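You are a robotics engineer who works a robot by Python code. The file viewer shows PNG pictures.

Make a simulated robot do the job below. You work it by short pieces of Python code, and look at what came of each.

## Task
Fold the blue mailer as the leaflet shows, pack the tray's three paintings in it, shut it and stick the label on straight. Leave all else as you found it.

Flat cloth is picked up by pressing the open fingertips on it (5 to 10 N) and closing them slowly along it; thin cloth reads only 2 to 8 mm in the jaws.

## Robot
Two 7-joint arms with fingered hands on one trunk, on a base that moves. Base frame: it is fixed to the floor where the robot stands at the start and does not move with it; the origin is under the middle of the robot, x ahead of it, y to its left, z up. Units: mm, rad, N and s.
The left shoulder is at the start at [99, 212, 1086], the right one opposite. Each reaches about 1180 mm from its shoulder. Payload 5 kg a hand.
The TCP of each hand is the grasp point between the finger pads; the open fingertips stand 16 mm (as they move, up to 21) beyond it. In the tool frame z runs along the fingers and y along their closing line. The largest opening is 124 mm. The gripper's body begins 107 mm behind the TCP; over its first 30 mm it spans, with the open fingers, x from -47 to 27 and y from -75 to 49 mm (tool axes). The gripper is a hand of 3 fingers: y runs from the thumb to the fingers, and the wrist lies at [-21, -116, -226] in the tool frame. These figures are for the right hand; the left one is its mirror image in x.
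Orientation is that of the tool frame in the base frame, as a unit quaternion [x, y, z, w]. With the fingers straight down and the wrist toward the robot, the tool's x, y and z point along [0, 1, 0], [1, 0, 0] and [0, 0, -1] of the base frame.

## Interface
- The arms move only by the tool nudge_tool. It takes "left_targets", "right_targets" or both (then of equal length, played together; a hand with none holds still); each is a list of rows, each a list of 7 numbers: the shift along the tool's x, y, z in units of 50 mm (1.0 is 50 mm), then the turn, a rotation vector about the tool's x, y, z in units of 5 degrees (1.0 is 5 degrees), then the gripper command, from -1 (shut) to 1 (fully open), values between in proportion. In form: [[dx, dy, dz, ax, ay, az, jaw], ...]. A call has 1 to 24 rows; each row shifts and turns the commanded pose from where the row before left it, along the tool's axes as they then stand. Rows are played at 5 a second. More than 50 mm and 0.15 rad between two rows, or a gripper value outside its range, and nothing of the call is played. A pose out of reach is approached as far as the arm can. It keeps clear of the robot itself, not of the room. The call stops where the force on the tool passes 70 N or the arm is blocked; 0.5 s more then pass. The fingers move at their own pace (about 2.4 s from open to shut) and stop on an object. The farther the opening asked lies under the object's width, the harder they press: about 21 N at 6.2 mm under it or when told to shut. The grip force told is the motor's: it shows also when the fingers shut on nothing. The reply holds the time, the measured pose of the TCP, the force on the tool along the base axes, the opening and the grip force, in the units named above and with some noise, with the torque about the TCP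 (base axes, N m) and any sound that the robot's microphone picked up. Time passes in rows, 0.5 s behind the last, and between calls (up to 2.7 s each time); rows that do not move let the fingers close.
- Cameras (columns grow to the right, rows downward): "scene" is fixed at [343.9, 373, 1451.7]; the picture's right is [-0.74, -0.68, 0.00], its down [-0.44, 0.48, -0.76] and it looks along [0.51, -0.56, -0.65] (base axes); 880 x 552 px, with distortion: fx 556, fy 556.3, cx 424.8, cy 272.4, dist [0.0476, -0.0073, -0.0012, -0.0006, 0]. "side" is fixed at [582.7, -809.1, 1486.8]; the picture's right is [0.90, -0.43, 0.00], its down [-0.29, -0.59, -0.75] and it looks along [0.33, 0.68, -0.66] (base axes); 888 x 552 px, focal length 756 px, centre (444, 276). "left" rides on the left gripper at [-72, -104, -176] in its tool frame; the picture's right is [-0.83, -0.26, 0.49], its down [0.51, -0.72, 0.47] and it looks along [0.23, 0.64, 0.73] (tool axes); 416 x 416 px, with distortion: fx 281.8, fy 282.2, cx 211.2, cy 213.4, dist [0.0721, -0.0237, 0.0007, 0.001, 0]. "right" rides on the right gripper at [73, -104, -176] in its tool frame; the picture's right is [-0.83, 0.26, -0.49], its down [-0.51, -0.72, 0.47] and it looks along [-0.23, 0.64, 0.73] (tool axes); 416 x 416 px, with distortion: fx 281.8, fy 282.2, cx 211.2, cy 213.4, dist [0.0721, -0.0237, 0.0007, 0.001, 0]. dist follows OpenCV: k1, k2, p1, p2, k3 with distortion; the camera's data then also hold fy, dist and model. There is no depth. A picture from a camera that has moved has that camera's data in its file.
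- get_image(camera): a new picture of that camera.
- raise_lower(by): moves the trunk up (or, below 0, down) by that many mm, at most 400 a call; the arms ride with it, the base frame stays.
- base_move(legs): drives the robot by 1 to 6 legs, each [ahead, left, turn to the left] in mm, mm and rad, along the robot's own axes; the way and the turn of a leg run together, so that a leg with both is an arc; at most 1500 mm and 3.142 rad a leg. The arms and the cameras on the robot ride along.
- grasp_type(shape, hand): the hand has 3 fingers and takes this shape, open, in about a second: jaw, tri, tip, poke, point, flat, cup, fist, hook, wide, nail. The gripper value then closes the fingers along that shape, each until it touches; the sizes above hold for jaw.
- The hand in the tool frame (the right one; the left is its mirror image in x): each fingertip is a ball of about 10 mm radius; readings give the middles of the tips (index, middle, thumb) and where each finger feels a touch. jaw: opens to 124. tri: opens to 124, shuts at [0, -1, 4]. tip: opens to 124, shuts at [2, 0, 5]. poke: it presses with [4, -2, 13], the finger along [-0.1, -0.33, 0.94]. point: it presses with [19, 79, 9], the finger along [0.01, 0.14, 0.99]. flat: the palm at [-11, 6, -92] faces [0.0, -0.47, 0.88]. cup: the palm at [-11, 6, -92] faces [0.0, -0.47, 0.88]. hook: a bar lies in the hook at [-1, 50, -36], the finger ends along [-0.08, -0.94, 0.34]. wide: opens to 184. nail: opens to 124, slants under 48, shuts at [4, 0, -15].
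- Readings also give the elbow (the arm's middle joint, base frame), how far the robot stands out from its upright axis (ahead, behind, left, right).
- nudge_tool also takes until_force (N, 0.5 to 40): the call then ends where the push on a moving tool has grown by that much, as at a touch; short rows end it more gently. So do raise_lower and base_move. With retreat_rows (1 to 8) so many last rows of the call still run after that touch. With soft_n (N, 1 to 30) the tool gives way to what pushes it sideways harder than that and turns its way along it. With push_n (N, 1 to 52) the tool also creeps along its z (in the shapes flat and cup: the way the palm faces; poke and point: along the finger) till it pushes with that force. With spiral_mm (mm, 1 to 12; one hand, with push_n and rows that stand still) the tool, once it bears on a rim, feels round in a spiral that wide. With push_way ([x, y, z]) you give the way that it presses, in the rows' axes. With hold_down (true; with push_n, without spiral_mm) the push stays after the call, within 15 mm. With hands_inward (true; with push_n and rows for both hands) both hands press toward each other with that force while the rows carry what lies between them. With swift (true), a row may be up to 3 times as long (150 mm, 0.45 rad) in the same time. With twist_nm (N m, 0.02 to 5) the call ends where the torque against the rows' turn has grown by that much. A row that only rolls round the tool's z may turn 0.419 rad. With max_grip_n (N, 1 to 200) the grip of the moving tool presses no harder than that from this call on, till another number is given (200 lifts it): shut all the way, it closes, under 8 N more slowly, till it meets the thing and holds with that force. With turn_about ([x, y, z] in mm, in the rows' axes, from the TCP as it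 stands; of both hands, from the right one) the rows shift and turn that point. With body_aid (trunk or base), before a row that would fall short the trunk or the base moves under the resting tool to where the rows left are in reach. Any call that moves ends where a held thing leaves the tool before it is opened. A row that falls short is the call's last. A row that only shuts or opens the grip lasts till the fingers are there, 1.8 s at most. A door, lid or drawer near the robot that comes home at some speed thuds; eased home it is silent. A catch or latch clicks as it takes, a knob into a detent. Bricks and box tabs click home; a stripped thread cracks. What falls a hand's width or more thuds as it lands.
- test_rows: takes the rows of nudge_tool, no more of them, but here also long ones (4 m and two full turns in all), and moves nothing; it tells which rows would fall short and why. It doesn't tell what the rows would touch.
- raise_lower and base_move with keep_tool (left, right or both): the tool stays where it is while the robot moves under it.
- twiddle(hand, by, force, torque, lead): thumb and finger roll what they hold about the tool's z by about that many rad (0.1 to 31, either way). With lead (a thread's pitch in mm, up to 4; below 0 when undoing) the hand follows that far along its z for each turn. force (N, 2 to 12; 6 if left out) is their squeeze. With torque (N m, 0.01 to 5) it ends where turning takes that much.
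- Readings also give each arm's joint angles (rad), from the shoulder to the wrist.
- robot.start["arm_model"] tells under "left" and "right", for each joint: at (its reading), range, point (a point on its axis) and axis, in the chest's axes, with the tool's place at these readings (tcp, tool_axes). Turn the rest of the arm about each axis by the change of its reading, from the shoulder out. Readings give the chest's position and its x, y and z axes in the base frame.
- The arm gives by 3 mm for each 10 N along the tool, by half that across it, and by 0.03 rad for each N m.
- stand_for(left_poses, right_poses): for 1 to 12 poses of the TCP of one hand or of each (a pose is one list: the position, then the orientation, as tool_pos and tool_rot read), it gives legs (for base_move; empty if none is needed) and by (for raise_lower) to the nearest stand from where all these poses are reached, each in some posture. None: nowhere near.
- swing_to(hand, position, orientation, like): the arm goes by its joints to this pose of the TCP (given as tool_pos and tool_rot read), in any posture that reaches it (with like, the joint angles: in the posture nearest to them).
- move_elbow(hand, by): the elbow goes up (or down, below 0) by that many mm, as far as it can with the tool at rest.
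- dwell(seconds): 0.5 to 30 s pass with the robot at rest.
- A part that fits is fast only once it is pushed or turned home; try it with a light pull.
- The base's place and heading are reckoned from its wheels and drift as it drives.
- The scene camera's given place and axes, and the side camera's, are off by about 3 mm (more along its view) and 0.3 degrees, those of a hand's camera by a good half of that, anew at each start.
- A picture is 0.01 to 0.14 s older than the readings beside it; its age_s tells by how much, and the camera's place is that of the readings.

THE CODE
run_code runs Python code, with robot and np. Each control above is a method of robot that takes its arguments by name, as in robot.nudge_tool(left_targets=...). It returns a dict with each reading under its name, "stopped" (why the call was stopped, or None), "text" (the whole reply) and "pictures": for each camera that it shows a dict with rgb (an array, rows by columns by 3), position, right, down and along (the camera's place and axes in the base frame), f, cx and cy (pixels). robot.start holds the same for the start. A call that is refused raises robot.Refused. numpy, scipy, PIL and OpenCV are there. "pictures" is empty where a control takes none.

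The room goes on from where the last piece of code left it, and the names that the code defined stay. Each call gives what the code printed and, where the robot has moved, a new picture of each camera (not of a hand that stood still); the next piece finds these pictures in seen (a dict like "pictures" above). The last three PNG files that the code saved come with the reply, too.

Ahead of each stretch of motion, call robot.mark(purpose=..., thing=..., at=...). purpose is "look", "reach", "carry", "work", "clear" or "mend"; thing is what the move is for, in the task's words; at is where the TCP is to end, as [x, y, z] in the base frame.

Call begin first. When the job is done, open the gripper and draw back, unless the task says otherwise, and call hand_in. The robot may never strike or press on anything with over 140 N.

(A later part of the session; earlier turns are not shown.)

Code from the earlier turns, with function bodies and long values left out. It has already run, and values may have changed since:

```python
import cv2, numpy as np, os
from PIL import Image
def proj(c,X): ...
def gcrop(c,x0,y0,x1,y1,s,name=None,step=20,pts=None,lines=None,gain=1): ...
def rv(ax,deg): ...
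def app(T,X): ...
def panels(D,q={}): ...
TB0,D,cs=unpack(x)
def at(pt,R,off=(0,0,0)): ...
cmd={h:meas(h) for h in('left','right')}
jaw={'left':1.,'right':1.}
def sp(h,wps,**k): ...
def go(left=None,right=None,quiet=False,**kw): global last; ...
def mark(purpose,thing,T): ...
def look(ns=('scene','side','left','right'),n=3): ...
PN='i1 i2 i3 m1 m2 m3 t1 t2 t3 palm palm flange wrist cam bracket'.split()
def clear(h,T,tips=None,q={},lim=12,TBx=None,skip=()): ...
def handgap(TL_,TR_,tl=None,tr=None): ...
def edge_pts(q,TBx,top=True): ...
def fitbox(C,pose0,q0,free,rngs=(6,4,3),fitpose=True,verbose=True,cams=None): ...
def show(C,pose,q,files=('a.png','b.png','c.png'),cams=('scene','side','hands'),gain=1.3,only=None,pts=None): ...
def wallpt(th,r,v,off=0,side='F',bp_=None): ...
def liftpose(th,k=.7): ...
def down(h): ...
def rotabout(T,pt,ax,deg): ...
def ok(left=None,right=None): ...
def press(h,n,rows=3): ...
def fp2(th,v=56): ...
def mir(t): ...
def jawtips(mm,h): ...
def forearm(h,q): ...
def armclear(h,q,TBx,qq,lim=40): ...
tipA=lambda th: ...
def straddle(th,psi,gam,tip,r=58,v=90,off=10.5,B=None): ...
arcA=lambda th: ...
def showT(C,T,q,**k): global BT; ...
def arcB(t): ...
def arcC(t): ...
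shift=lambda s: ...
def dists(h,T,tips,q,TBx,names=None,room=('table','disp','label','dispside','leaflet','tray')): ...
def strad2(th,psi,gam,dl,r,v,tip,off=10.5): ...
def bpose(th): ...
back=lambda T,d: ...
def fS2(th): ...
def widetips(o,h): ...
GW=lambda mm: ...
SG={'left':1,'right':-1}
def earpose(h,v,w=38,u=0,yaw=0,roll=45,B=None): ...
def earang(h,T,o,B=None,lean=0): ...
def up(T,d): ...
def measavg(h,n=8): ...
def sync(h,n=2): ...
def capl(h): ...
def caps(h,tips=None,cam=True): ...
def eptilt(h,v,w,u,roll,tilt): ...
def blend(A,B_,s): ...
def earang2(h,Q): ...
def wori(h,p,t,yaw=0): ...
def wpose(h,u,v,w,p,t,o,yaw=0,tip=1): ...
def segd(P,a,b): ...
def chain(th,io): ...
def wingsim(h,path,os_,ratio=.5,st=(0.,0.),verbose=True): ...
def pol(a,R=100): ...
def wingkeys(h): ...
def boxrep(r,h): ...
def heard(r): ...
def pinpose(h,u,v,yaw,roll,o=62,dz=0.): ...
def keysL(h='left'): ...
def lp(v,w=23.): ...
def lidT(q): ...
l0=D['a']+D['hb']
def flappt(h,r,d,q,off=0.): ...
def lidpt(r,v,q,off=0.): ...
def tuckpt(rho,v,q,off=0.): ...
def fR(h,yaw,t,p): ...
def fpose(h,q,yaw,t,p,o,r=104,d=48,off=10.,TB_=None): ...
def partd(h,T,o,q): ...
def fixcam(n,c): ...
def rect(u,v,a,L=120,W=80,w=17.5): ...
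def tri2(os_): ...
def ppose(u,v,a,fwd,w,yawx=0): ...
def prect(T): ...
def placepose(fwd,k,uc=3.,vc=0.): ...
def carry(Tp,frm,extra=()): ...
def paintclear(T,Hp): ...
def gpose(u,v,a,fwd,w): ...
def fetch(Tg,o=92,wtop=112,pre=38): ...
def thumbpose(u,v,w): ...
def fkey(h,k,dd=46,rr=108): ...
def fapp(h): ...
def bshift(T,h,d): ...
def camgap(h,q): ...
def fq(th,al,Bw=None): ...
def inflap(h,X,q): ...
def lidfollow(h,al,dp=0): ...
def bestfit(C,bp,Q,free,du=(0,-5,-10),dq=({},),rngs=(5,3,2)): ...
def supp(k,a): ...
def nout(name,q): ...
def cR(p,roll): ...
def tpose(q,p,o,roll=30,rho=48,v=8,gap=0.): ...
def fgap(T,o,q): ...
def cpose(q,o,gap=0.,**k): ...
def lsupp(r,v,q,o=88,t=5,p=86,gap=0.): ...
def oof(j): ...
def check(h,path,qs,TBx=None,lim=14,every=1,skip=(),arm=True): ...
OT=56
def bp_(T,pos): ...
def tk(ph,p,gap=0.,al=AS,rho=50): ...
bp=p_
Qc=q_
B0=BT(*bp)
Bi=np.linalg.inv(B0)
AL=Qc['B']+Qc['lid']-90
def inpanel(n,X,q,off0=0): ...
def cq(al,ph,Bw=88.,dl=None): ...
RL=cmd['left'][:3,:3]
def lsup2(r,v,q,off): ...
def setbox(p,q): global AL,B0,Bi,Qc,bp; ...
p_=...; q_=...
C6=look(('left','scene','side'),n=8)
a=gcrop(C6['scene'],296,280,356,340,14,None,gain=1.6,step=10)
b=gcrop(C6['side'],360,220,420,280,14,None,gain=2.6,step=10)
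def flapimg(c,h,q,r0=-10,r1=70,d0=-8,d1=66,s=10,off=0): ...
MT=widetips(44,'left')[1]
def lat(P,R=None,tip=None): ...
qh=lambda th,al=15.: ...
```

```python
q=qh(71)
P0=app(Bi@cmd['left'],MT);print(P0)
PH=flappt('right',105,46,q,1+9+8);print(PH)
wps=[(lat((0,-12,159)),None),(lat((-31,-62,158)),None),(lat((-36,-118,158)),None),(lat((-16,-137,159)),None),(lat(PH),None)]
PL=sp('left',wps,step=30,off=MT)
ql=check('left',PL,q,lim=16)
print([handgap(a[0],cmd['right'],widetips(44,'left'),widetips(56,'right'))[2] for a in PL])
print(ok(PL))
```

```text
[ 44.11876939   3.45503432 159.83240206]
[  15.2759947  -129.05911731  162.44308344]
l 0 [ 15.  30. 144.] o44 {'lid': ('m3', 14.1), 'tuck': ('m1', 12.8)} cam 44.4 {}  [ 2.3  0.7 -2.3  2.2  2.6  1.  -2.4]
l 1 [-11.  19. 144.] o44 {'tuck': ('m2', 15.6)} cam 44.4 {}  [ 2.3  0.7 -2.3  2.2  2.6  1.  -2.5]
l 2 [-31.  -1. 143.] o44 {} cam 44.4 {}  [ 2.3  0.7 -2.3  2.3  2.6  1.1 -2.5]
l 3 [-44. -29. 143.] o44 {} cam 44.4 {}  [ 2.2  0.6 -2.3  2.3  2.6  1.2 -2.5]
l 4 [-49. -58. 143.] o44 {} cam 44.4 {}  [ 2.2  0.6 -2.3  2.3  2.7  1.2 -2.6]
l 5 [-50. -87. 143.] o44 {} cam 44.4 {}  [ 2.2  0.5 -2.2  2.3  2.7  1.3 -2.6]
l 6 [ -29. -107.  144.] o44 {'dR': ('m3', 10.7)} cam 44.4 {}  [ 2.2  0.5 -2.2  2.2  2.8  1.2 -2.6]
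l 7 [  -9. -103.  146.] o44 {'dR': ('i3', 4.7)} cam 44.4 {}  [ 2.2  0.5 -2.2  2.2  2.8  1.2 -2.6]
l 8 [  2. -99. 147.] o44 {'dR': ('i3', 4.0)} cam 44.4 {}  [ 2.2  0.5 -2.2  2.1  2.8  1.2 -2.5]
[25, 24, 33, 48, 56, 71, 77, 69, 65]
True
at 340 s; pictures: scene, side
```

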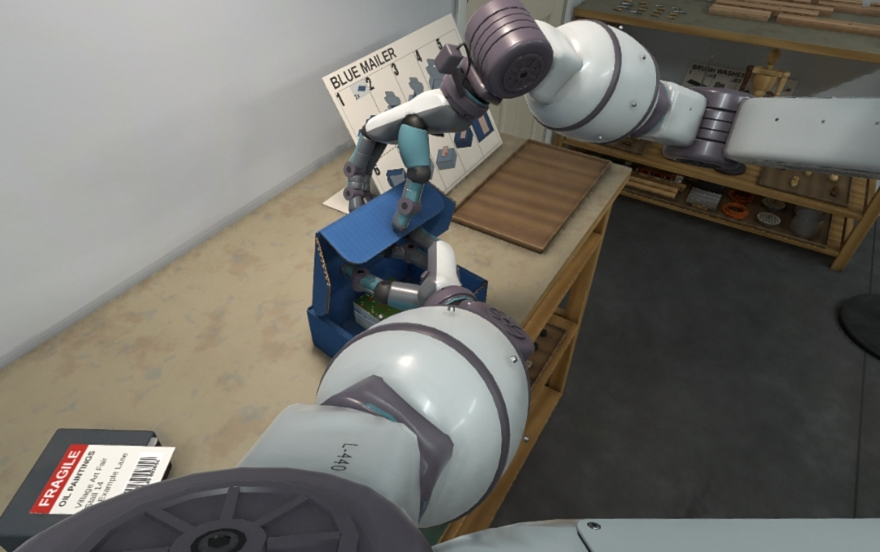

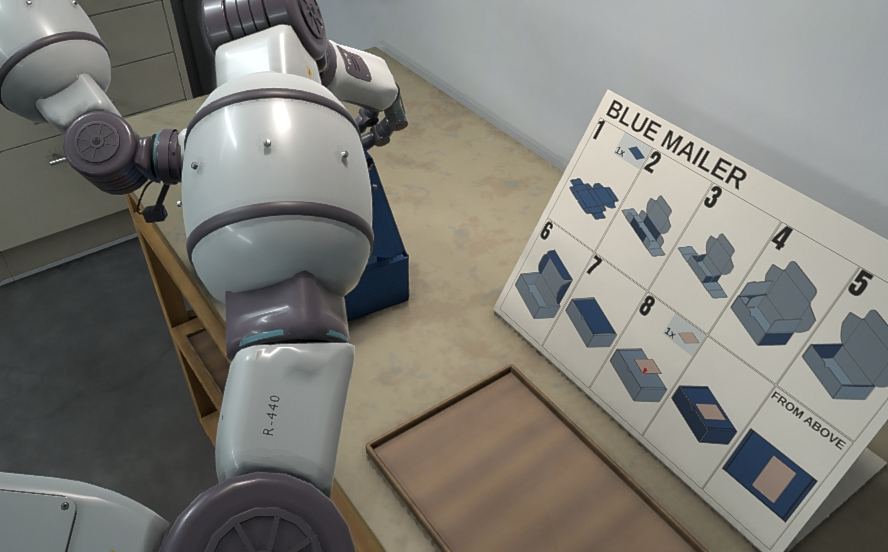

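```python
mark('reach','right side flap of the lid',PL[-1][0])
r=go(left=PL,quiet=True)
for h in('left','right'): boxrep(r,h)
C=look()
p_,q_=bestfit(C,bp,Qc,['B','lid','dR','dL','tuck'],du=(0,),dq=({},{'tuck':-2,'lid':2},{'lid':5}),rngs=(4,2,1.5))
show(C,p_,q_,files=('a.png','c.png'),cams=('scene','hands'))
```

```text
342.4 left None open 44.0 0.1 F [ 0.8 -0.3 -0.2] Tq [0.02 0.02 0.  ] tcp [  1.3 -99.9 147.3]
   tips [[12.3, -129.8, 138.4], [14.6, -128.2, 162.2], [-1.9, -66.2, 147.1]] touch []
342.4 right None open 55.4 0.1 F [-0.1  0.1  2.6] Tq [-0.01  0.1  -0.03] tcp [ 32.5  -0.6 201.5]
   tips [[69.3, 10.6, 196.8], [68.0, -12.4, 184.5], [-7.1, 1.5, 203.1]] touch [None, None, [-5.4, 0.7, 192.2]]
pose [-12.14  -6.49  -8.3 ] {'B': (88.0, 13), 'lid': (15.0, 53), 'dR': (71.4, 40), 'dL': (64.9, 16), 'tuck': (100.8, 35)} n 218 med 0.15 [218, 164, 131]
at 342 s; pictures: scene, left, side, a.png, c.png
```

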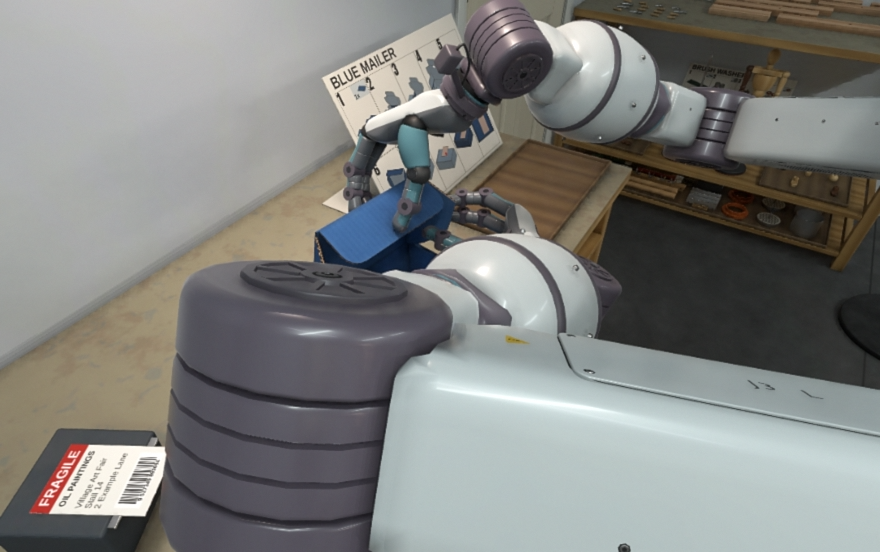

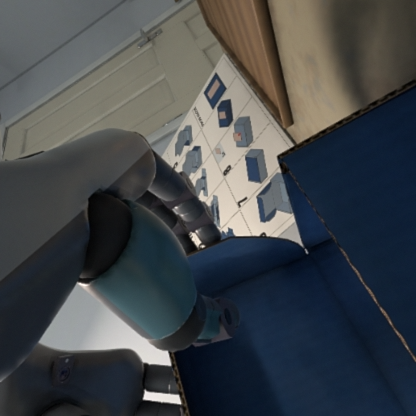

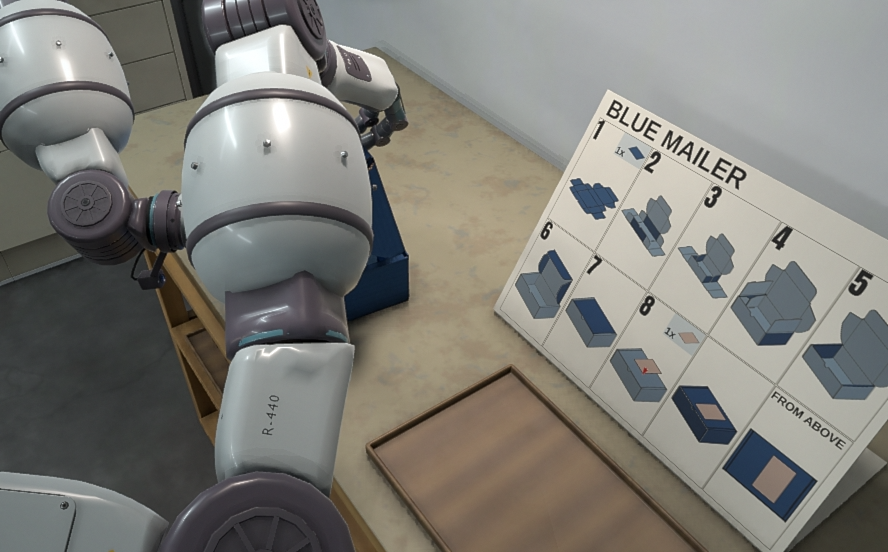

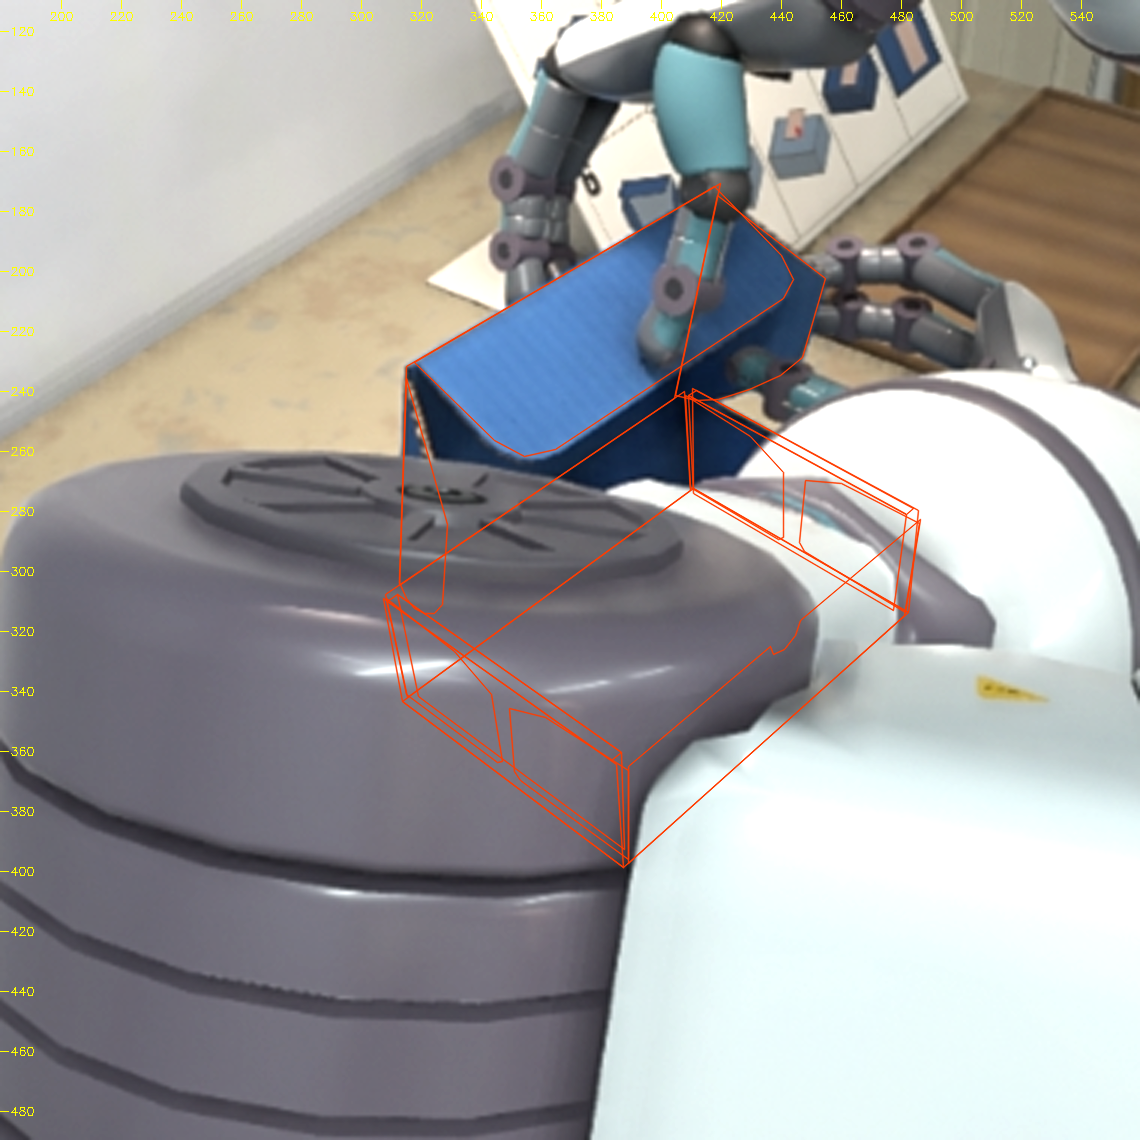

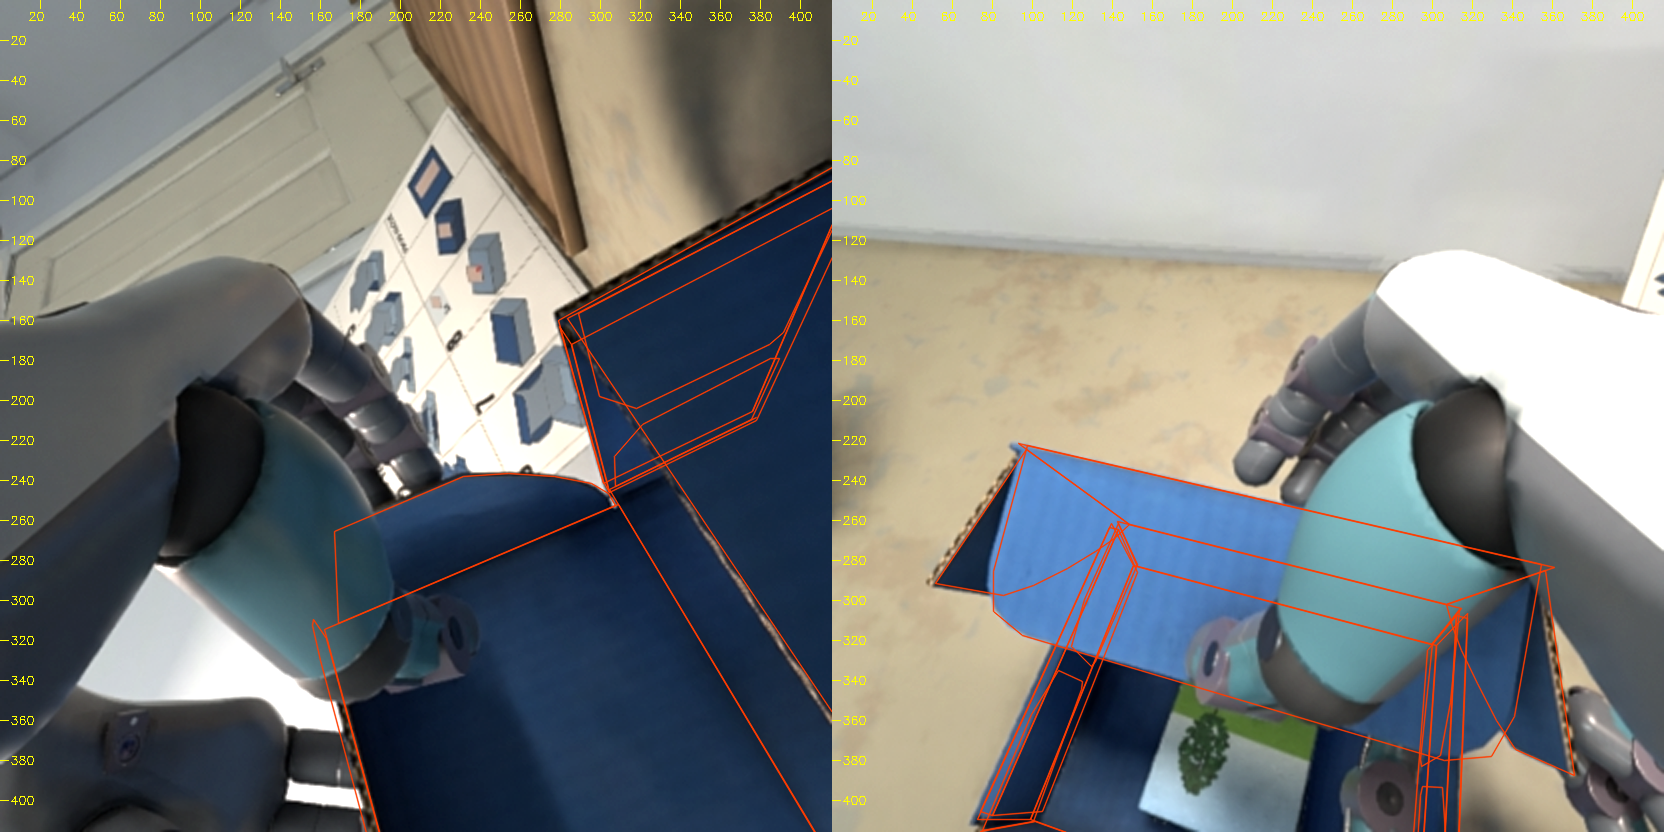

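```python
setbox(p_,q_);print(AL)
qh=lambda th,al=None:{**cq(AL if al is None else al,100,88.),'dR':th,'dL':64}
PL=[(lat(flappt('right',105,d,qh(th),10.5)),GW(44)) for th,d in[(71,46),(80,46),(90,47),(99,47),(107,48),(113,48),(115,48)]]
mark('work','right side flap of the lid',PL[-1][0])
r=go(left=PL,quiet=True)
for h in('left','right'): boxrep(r,h)
C=look()
p_,q_=bestfit(C,bp,{**Qc,'dR':108},['B','lid','dR','dL','tuck'],du=(0,3),dq=({},{'dR':-6},{'dR':5}),rngs=(5,3,2,1.5))
show(C,p_,q_,files=('a.png','c.png'),cams=('scene','hands'))
```

```text
13.012508668862381
344.1 left None open 44.4 0.0 F [ 0.6 -1.7 -0.2] Tq [ 0.06 -0.02 -0.02] tcp [ -4.9 -57.5 147.8]
   tips [[5.9, -87.5, 138.9], [8.6, -88.4, 161.6], [-8.0, -23.7, 147.6]] touch [None, [12.5, -81.5, 163.8], None]
344.1 right None open 55.0 0.0 F [-0.5  0.2  1.8] Tq [-0.03  0.1   0.02] tcp [ 32.3   0.  200.6]
   tips [[69.2, 11.2, 195.9], [67.8, -11.8, 183.5], [-7.3, 2.3, 202.2]] touch [None, None, [-4.9, 1.9, 192.3]]
pose [-11.51  -5.2   -8.4 ] {'B': (88.4, 14), 'lid': (14.6, 65), 'dR': (110.3, 33), 'dL': (63.6, 40), 'tuck': (102.7, 27)} n 246 med 0.16 [246, 246, 244, 243, 242, 235]
at 344 s; pictures: scene, left, side, a.png, c.png
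```

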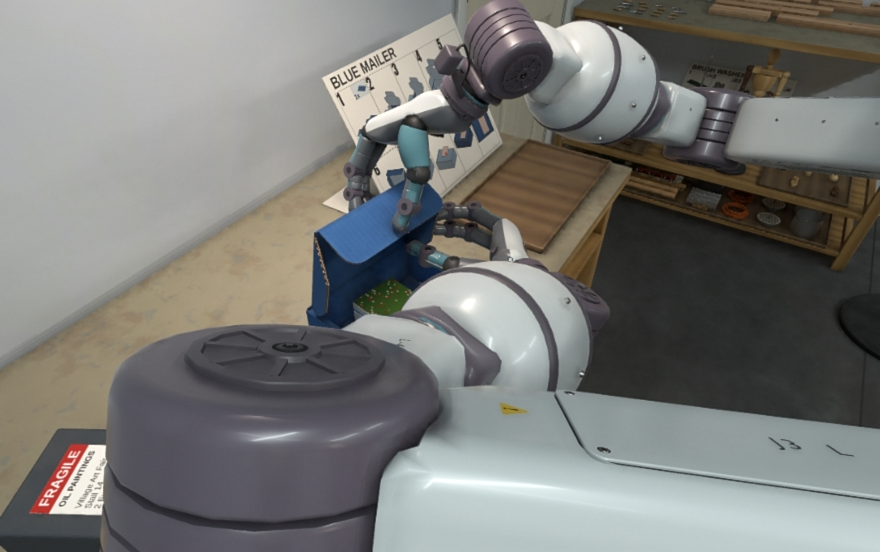

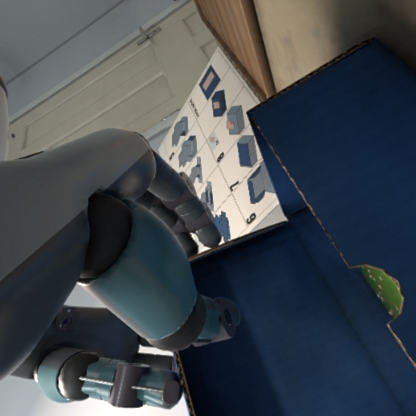

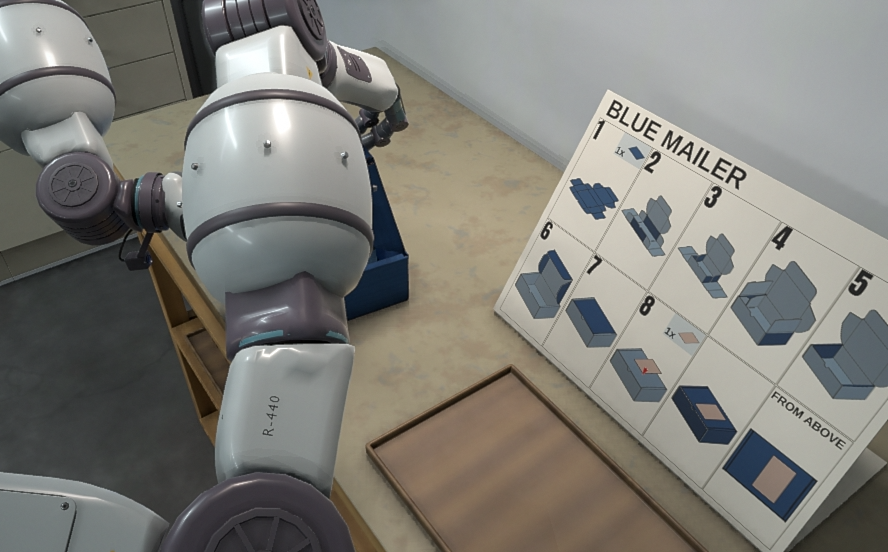

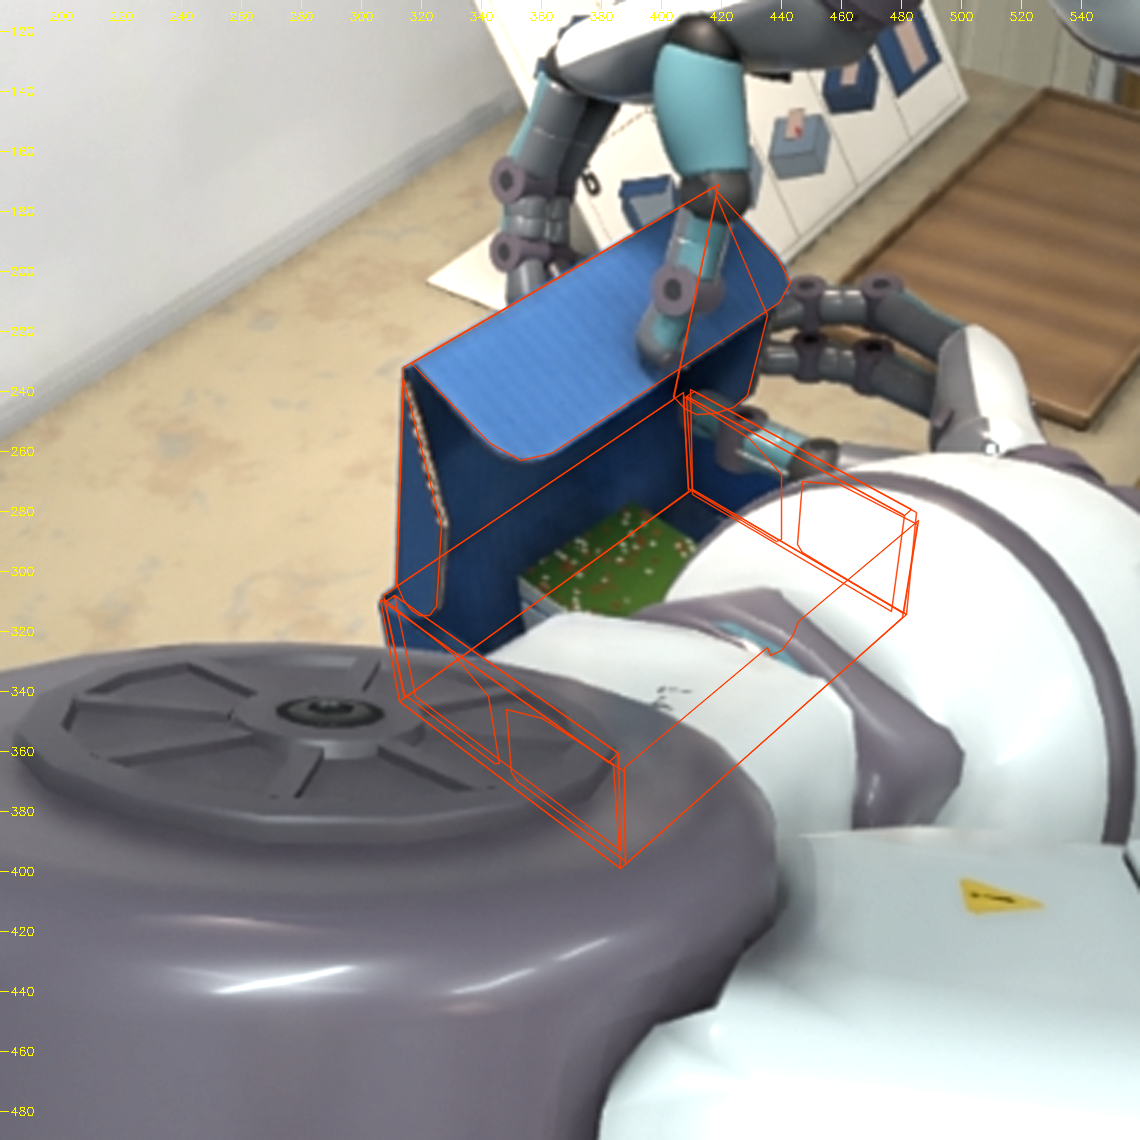

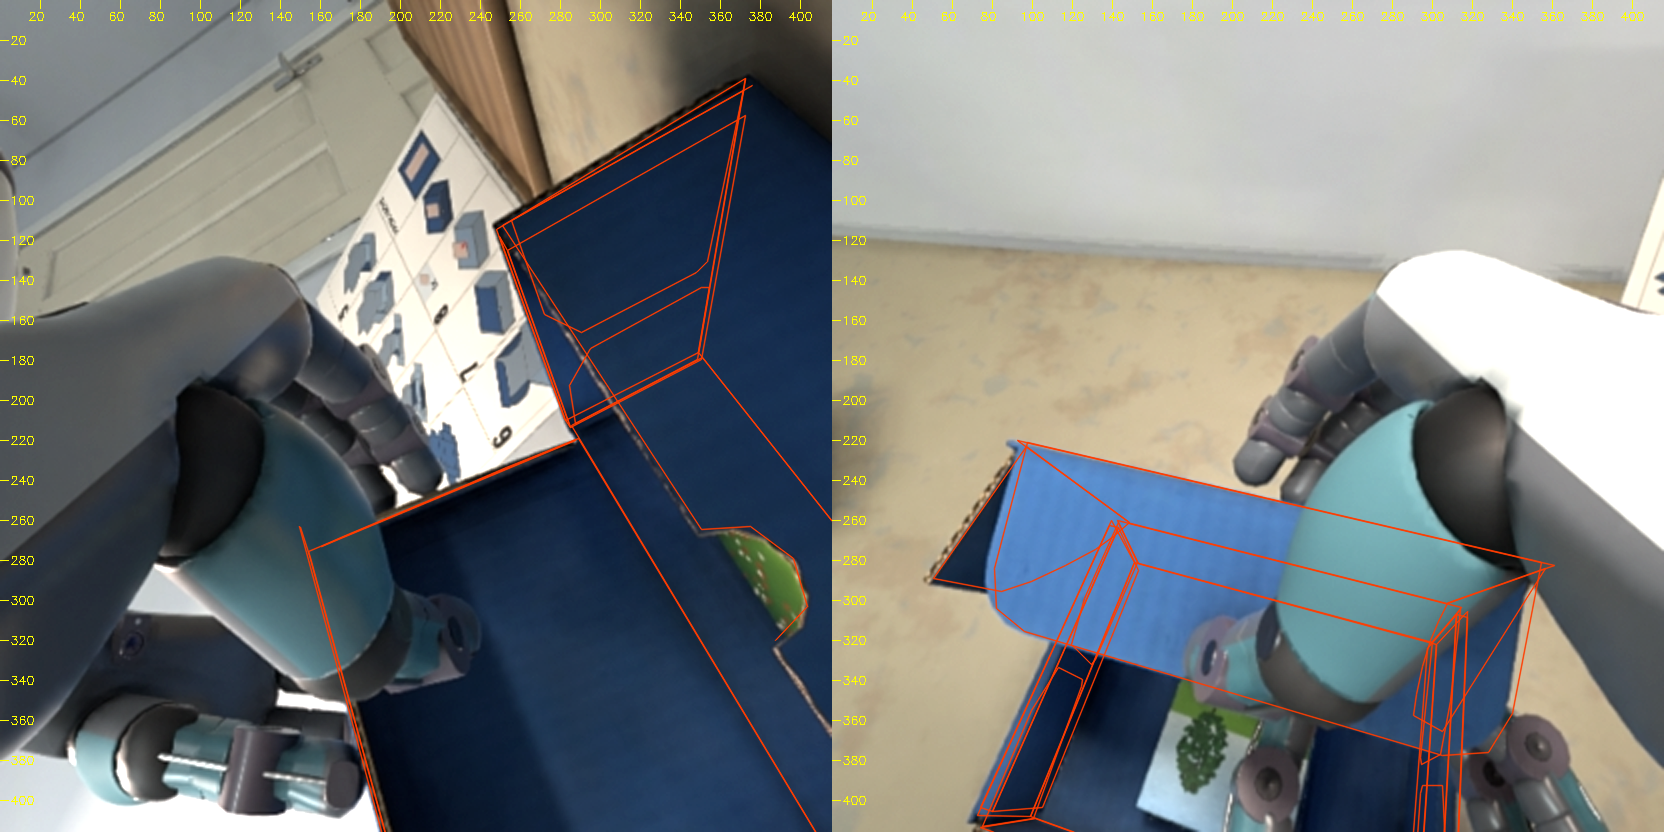

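```python
setbox(p_,q_);print(AL)
def zyR(az,el,roll=0):
    # box frame: z along azimuth az (from +u toward +v), el below level; y level, to the right of z
    z=np.array([np.cos(np.radians(az))*np.cos(np.radians(el)),np.sin(np.radians(az))*np.cos(np.radians(el)),-np.sin(np.radians(el))])
    y=np.array([np.sin(np.radians(az)),-np.cos(np.radians(az)),0]);R=np.c_[np.cross(y,z),y,z]
    return R@rv((0,0,1),roll)
print((Bi[:3,:3]@RL).round(2),zyR(13,5).round(2))
RG=B0[:3,:3]@zyR(-42,22)
def qg(al,th,ph=100,thR=84): return {**cq(al,ph,88.),'dL':th,'dR':thR}
def lguide(al,th,gap=0.,r=108,d=44):
    q=qg(al,th);n=B0[:3,:3]@nout('dL',q);s=supp(1,RG.T@(-n))
    return at(app(B0,flappt('left',r,d,q,1+s+gap)),RG,MT)
for al,th in[(13,64),(13,86),(25,86),(35,86),(45,86)]:
    q=qg(al,th);T=lguide(al,th);TRr,p=cpose(q,OT,rho=45,v=1)
    print(al,th,clear('left',T,widetips(44,'left'),q,25,B0),'p',round(p,1),fgap(TRr,OT,q),clear('right',TRr,widetips(OT,'right'),q,10,B0),handgap(T,TRr,widetips(44,'left'),widetips(OT,'right')))
q=qg(AL,64,101,82)
G0=lguide(AL,64,6);PG=app(Bi@G0,MT);print(PG)
Rm=lambda s:blend(cmd['left'],G0,s)[:3,:3]
wps=[(lat(flappt('right',105,53,qh(96),10.5)),None),(lat(flappt('right',105,66,qh(84),10.5)),None),(lat((-30,-92,157)),None),(lat((-44,-20,157),Rm(.1)),None),(lat((-46,70,158),Rm(.4)),None),(lat((-28,140,160),Rm(.8)),None),(lat((0,146,162),Rm(.97)),None),(G0,None)]
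PL=sp('left',wps,step=36,off=MT)
ql=check('left',PL,q,lim=16)
print([handgap(a[0],cmd['right'],widetips(44,'left'),widetips(56,'right'))[2] for a in PL]);print(ok(PL))
```

```text
12.96956397760188
[[ 0.09  0.22  0.97]
 [ 0.01 -0.97  0.22]
 [ 1.   -0.01 -0.09]] [[ 0.08  0.22  0.97]
 [ 0.02 -0.97  0.22]
 [ 1.    0.   -0.09]]
13 64 {'dL': ('m2', -9.3)} p -22.9 [(np.float64(7.5), 110), (np.float64(-0.0), 100)] {'lid': ('m3', -1.7), 'tuck': ('t3', -2.7)} ('m3', 'i3', 106)
13 86 {'tuck': ('m2', 19.7), 'dL': ('m2', -2.1)} p -22.9 [(np.float64(7.5), 110), (np.float64(-0.0), 100)] {'lid': ('m3', -1.7), 'tuck': ('t3', -2.7)} ('m2', 't3', 93)
25 86 {'tuck': ('m2', 16.7), 'dL': ('m2', -1.9)} p -10.9 [(np.float64(7.5), 110), (np.float64(-0.0), 100)] {'lid': ('m3', -1.7), 'tuck': ('t3', -2.7)} ('m2', 't3', 92)
35 86 {'tuck': ('m2', 14.4), 'dL': ('m3', -1.7)} p -0.9 [(np.float64(7.5), 110), (np.float64(-0.0), 100)] {'lid': ('m3', -1.7), 'tuck': ('t3', -2.7)} ('m2', 't3', 91)
45 86 {'tuck': ('m2', 12.3), 'eFL': ('i3', 16.7), 'oL': ('i3', 11.5), 'sL': ('i3', 11.5), 'iL': ('i3', 14.2), 'dL': ('m3', -1.7)} p 9.1 [(np.float64(7.5), 110), (np.float64(-0.0), 100)] {'lid': ('m3', -1.7), 'tuck': ('t3', -2.7)} ('m2', 't3', 90)
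[ 23.1464495  130.55292423 168.67289304]
l 0 [-11. -74. 146.] o44 {'dR': ('m3', -10.2)} cam 44.4 {}  [ 2.2  0.5 -2.2  2.2  2.7  1.1 -2.6]
l 1 [-36. -74. 142.] o44 {'dR': ('m3', 7.6)} cam 44.4 {}  [ 2.2  0.5 -2.2  2.2  2.7  1.2 -2.6]
l 2 [-47. -43. 142.] o44 {} cam 44.4 {}  [ 2.2  0.6 -2.3  2.3  2.6  1.1 -2.5]
l 3 [-53.  -8. 142.] o44 {} cam 44.4 {}  [ 2.3  0.7 -2.3  2.3  2.6  1.  -2.5]
l 4 [-55.  26. 143.] o44 {} cam 44.4 {}  [ 2.3  0.8 -2.3  2.3  2.5  0.8 -2.4]
l 5 [-54.  63. 143.] o44 {} cam 44.3 {}  [ 2.3  1.  -2.3  2.3  2.3  0.6 -2.3]
l 6 [-50.  96. 144.] o44 {} cam 44.3 {}  [ 2.3  1.1 -2.2  2.2  1.9  0.3 -2. ]
l 7 [-45. 122. 145.] o44 {} cam 44.3 {}  [ 2.6  1.  -2.6  2.1  1.3  0.4 -1.3]
l 8 [-39. 147. 146.] o44 {} cam 44.3 {}  [ 2.6  1.  -2.6  2.   0.8  0.5 -0.8]
l 9 [-30. 166. 147.] o44 {} cam 44.3 {}  [ 2.6  1.  -2.6  1.9  0.5  0.6 -0.5]
l 10 [-16. 174. 147.] o44 {} cam 44.3 {}  [ 2.6  1.  -2.6  1.7  0.4  0.8 -0.4]
l 11 [  7. 177. 149.] o44 {'dL': ('m3', 10.5)} cam 44.3 {}  [ 2.5  0.9 -2.6  1.6  0.4  1.  -0.3]
l 12 [ 26. 171. 152.] o44 {'dL': ('m3', 5.4)} cam 44.3 {}  [ 2.5  0.8 -2.6  1.5  0.4  1.  -0.3]
l 13 [ 37. 161. 156.] o44 {'dL': ('m2', -3.3)} cam 44.3 {}  [ 2.5  0.8 -2.6  1.5  0.4  1.  -0.3]
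[48, 58, 51, 47, 37, 44, 62, 81, 102, 118, 124, 126, 119, 110]
True
at 344 s; pictures: scene, side
```

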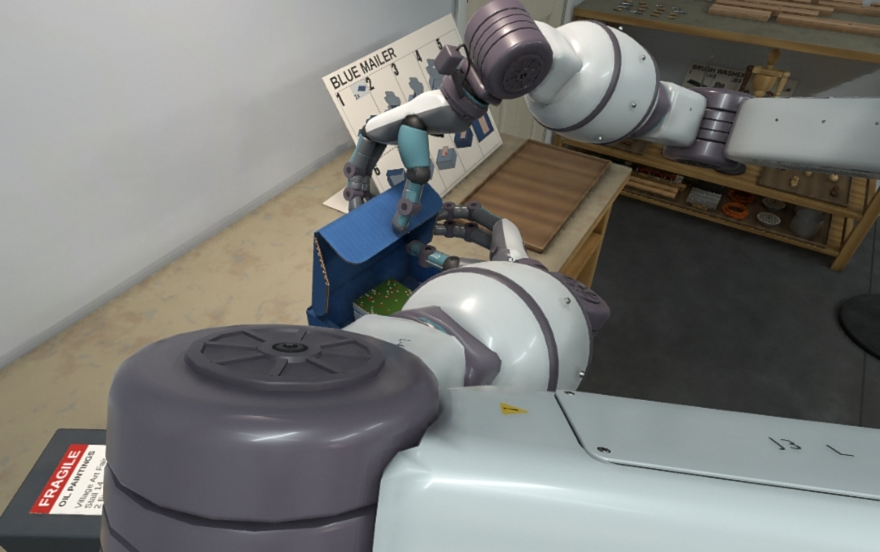

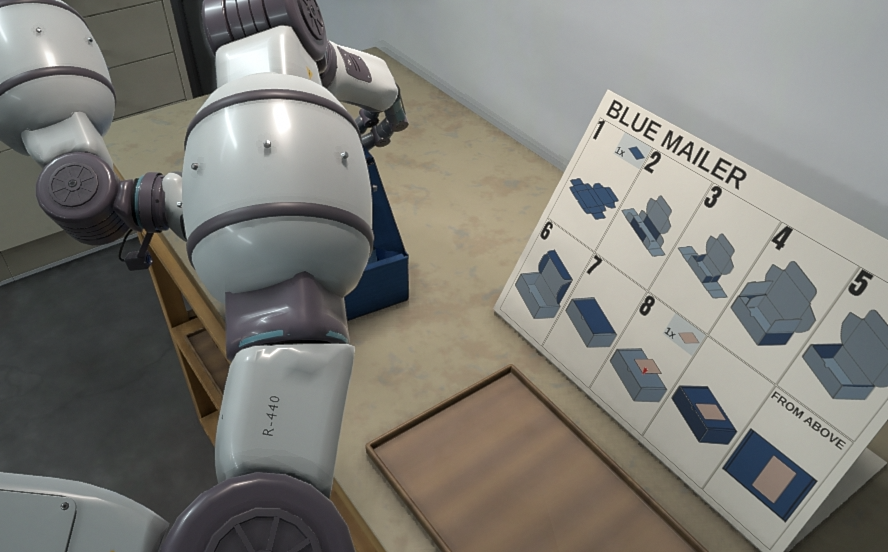

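```python
RG=B0[:3,:3]@zyR(-64,24)
for al,th in[(13,64),(13,86),(30,86),(42,86)]:
    q=qg(al,th);T=lguide(al,th,r=108,d=46);print(al,th,clear('left',T,widetips(44,'left'),q,20,B0))
q=qg(AL,64,101,82)
G0=lguide(AL,64,7,d=46);PG=app(Bi@G0,MT);print(PG)
wps=[(lat(flappt('right',105,56,qh(92),10.5)),None),(lat((-14,-104,158)),None),(lat((-36,-84,157)),None),(lat((-46,-20,157),Rm(.1)),None),(lat((-48,70,158),Rm(.36)),None),(lat((-30,140,161),Rm(.72)),None),(lat((0,149,164),Rm(.94)),None),(G0,None)]
PL=sp('left',wps,step=34,off=MT)
ql=check('left',PL,q,lim=16,every=2)
TC0,p0=cpose(qg(AL,64,101),OT,gap=1.,rho=49.5,v=1);print(p0,fgap(TC0,OT,q),inpanel('tuck',app(cmd['right'],widetips(OT,'right')[2]),Qc),inpanel('tuck',app(TC0,widetips(OT,'right')[2]),Qc))
PR=[(cmd['right'],jaw['right'])]*(len(PL)-5)+sp('right',[(TC0,None)],n=5,off=widetips(OT,'right')[2])
print([handgap(a[0],b[0],widetips(44,'left'),widetips(56,'right'))[2] for a,b in zip(PL,PR)]);print(ok(PL,PR))
```

```text
13 64 {'dL': ('m3', -1.7)}
13 86 {'dL': ('m3', -0.9)}
30 86 {'dL': ('m3', -0.8)}
42 86 {'oL': ('i3', 17.3), 'sL': ('i3', 17.3), 'dL': ('m3', -0.8), 'label': ('cam', 18.4)}
[ 21.82190696 132.32846057 168.36783932]
l 0 [-11. -75. 146.] o44 {'dR': ('m3', -11.4)} cam 44.4 {}  [ 2.2  0.5 -2.2  2.2  2.7  1.2 -2.6]
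l 2 [-51. -37. 142.] o44 {} cam 44.4 {}  [ 2.2  0.6 -2.3  2.3  2.6  1.1 -2.5]
l 4 [-56.  30. 143.] o44 {} cam 44.3 {}  [ 2.3  0.9 -2.3  2.3  2.4  0.7 -2.4]
l 6 [-50.  93. 145.] o44 {} cam 44.3 {}  [ 2.2  1.1 -2.1  2.1  1.5  0.2 -1.7]
l 8 [-39. 137. 147.] o44 {} cam 44.3 {}  [ 2.4  1.1 -2.4  1.9  0.5  0.5 -0.5]
l 10 [-22. 167. 148.] o44 {} cam 44.3 {}  [ 2.5  1.  -2.5  1.7  0.3  0.9 -0.3]
l 12 [  3. 174. 150.] o44 {'dL': ('m3', 15.8)} cam 44.3 {}  [ 2.5  0.8 -2.5  1.5  0.2  1.2 -0.3]
l 14 [ 36. 166. 154.] o44 {'dL': ('m3', 9.0)} cam 44.3 {}  [ 2.4  0.7 -2.5  1.2  0.2  1.5 -0.3]
l 15 [ 46. 156. 156.] o44 {'dL': ('m3', 5.3)} cam 44.3 {}  [ 2.4  0.6 -2.5  1.1  0.2  1.5 -0.3]
-16.57730725353623 [(np.float64(7.3), 116), (np.float64(1.0), 105)] [54.1  1.7 10.1] [48.7  1.  11.5]
[49, 56, 52, 46, 38, 45, 61, 77, 94, 109, 120, 125, 128, 131, 124, 112]
True
at 344 s; pictures: scene, side
```

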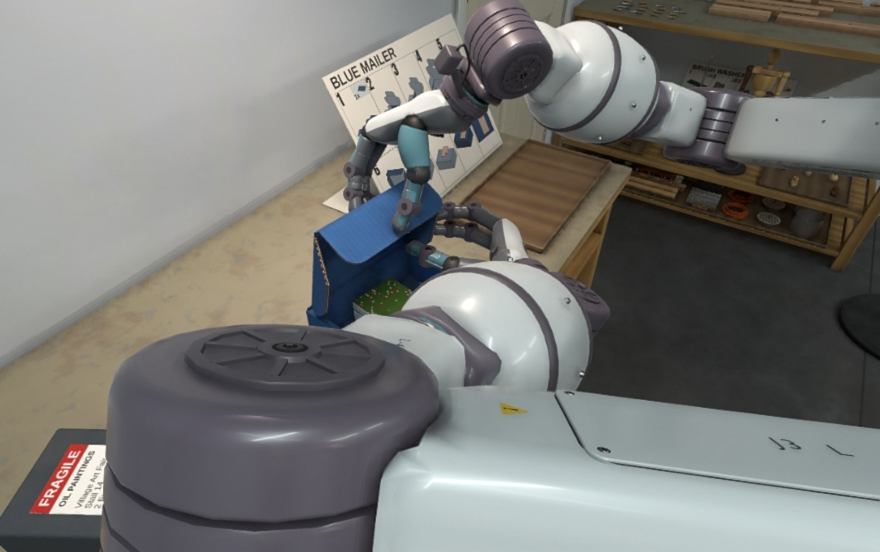

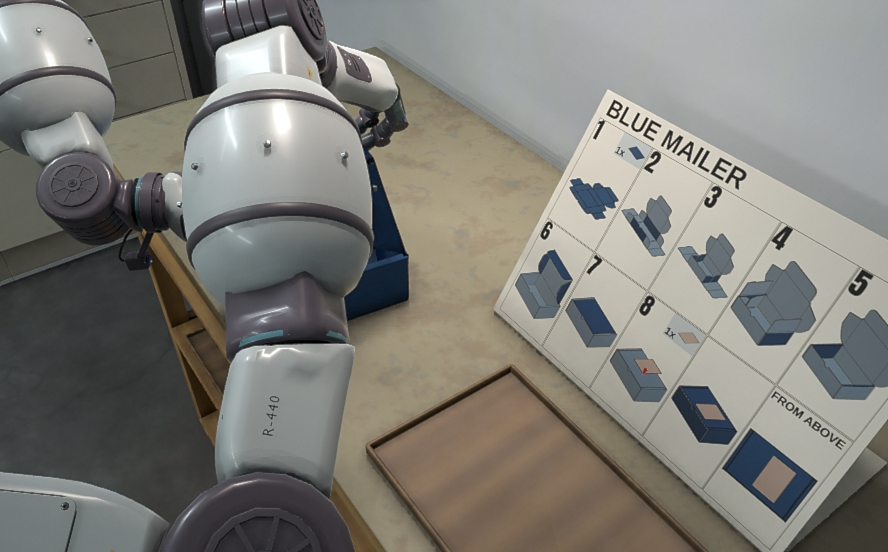

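```python
RG=B0[:3,:3]@zyR(-62,35)
for al,th in[(13,64),(13,86),(30,86),(38,86)]:
    q=qg(al,th);T=lguide(al,th,r=108,d=46);print(al,th,clear('left',T,widetips(44,'left'),q,45,B0))
q=qg(AL,64,101,82)
G0=lguide(AL,64,5,d=46)
wps=[(lat(flappt('right',105,56,qh(92),10.5)),None),(lat((-14,-104,158)),None),(lat((-36,-84,157)),None),(lat((-46,-20,157),Rm(.1)),None),(lat((-48,70,158),Rm(.36)),None),(lat((-30,140,161),Rm(.72)),None),(lat((0,148,164),Rm(.94)),None),(G0,None)]
PL=sp('left',wps,step=34,off=MT)
n1=len(PL)
ql=check('left',PL,q,lim=16,every=3)
TC0,p0=cpose(qg(AL+.5,64,101),OT,gap=1.,rho=51,v=1.5);print(p0)
PR=[(cmd['right'],jaw['right'])]*(n1-4)+sp('right',[(TC0,None)],n=4,off=widetips(OT,'right')[2])
PL2=[(lguide(AL,th,0,d=46),GW(44)) for th in(69,77,84,87)]
if ok(PL+PL2,PR):
    mark('reach','left side flap of the lid',PL2[-1][0])
    r=go(left=PL+PL2,right=PR,quiet=True)
    for h in('left','right'): boxrep(r,h)
    C=look()
    p_,q_=bestfit(C,bp,{**Qc,'dR':84,'dL':84},['B','lid','dR','dL','tuck'],du=(0,3),dq=({},{'dR':-6},{'dR':6}),rngs=(5,3,2,1.5))
    show(C,p_,q_)
```

```text
13 64 {'lid': ('m3', 35.5), 'tuck': ('m2', 33.9), 'dL': ('m2', -2.8)}
13 86 {'lid': ('m3', 35.6), 'tuck': ('m2', 22.3), 'dL': ('m3', -1.2)}
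30 86 {'lid': ('m3', 35.7), 'tuck': ('m2', 19.4), 'oL': ('i3', 40.3), 'sL': ('i3', 40.3), 'iL': ('i3', 42.3), 'dL': ('m3', -1.1)}
38 86 {'lid': ('m3', 35.7), 'tuck': ('m2', 18.2), 'eFL': ('i3', 32.7), 'oL': ('i3', 27.5), 'sL': ('i3', 27.5), 'iL': ('i3', 30.2), 'dL': ('m3', -1.1)}
l 0 [-11. -75. 146.] o44 {'dR': ('m3', -11.4)} cam 44.4 {}  [ 2.2  0.5 -2.2  2.2  2.7  1.2 -2.6]
l 3 [-55.  -2. 143.] o44 {} cam 44.4 {}  [ 2.3  0.8 -2.3  2.3  2.6  0.9 -2.5]
l 6 [-51.  93. 146.] o44 {} cam 44.3 {}  [ 2.2  1.1 -2.1  2.2  1.9  0.1 -2. ]
l 9 [-33. 156. 150.] o44 {} cam 44.4 {}  [ 1.6  1.2 -1.2  1.9  2.4 -0.7 -2.6]
l 12 [  0. 175. 153.] o44 {'dL': ('m3', 15.3)} cam 44.4 {}  [ 1.7  1.  -1.2  1.5  2.4 -1.3 -2.6]
l 15 [ 43. 157. 158.] o44 {'dL': ('m2', 2.1)} cam 43.8 {}  [ 1.8  0.7 -1.2  1.2  2.4 -1.6 -2.7]
-14.152069731241138
349.6 left None open 43.2 0.1 F [-0.6  1.4 -0.7] Tq [ 0.02 -0.02  0.02] tcp [ 32.7 136.6 156.7]
   tips [[4.3, 122.0, 148.1], [11.4, 111.1, 166.1], [64.0, 149.2, 154.0]] touch [None, [9.2, 100.4, 167.5], None]
349.6 right None open 54.4 0.0 F [ 0.1 -0.   1.6] Tq [-0.02  0.13 -0.02] tcp [ 32.7  -2.  197.4]
   tips [[68.7, 9.2, 188.3], [65.9, -12.7, 176.0], [-6.5, 0.6, 202.9]] touch [None, None, [-2.2, 0.2, 194.3]]
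pose [-12.77  -4.98  -8.36] {'B': (86.9, 20), 'lid': (15.6, 53), 'dR': (75.7, 40), 'dL': (87.1, 34), 'tuck': (98.1, 22)} n 383 med 0.13 [383, 383, 383, 383, 382, 380]
at 350 s; pictures: scene, right, left, side, a.png, b.png, c.png
```

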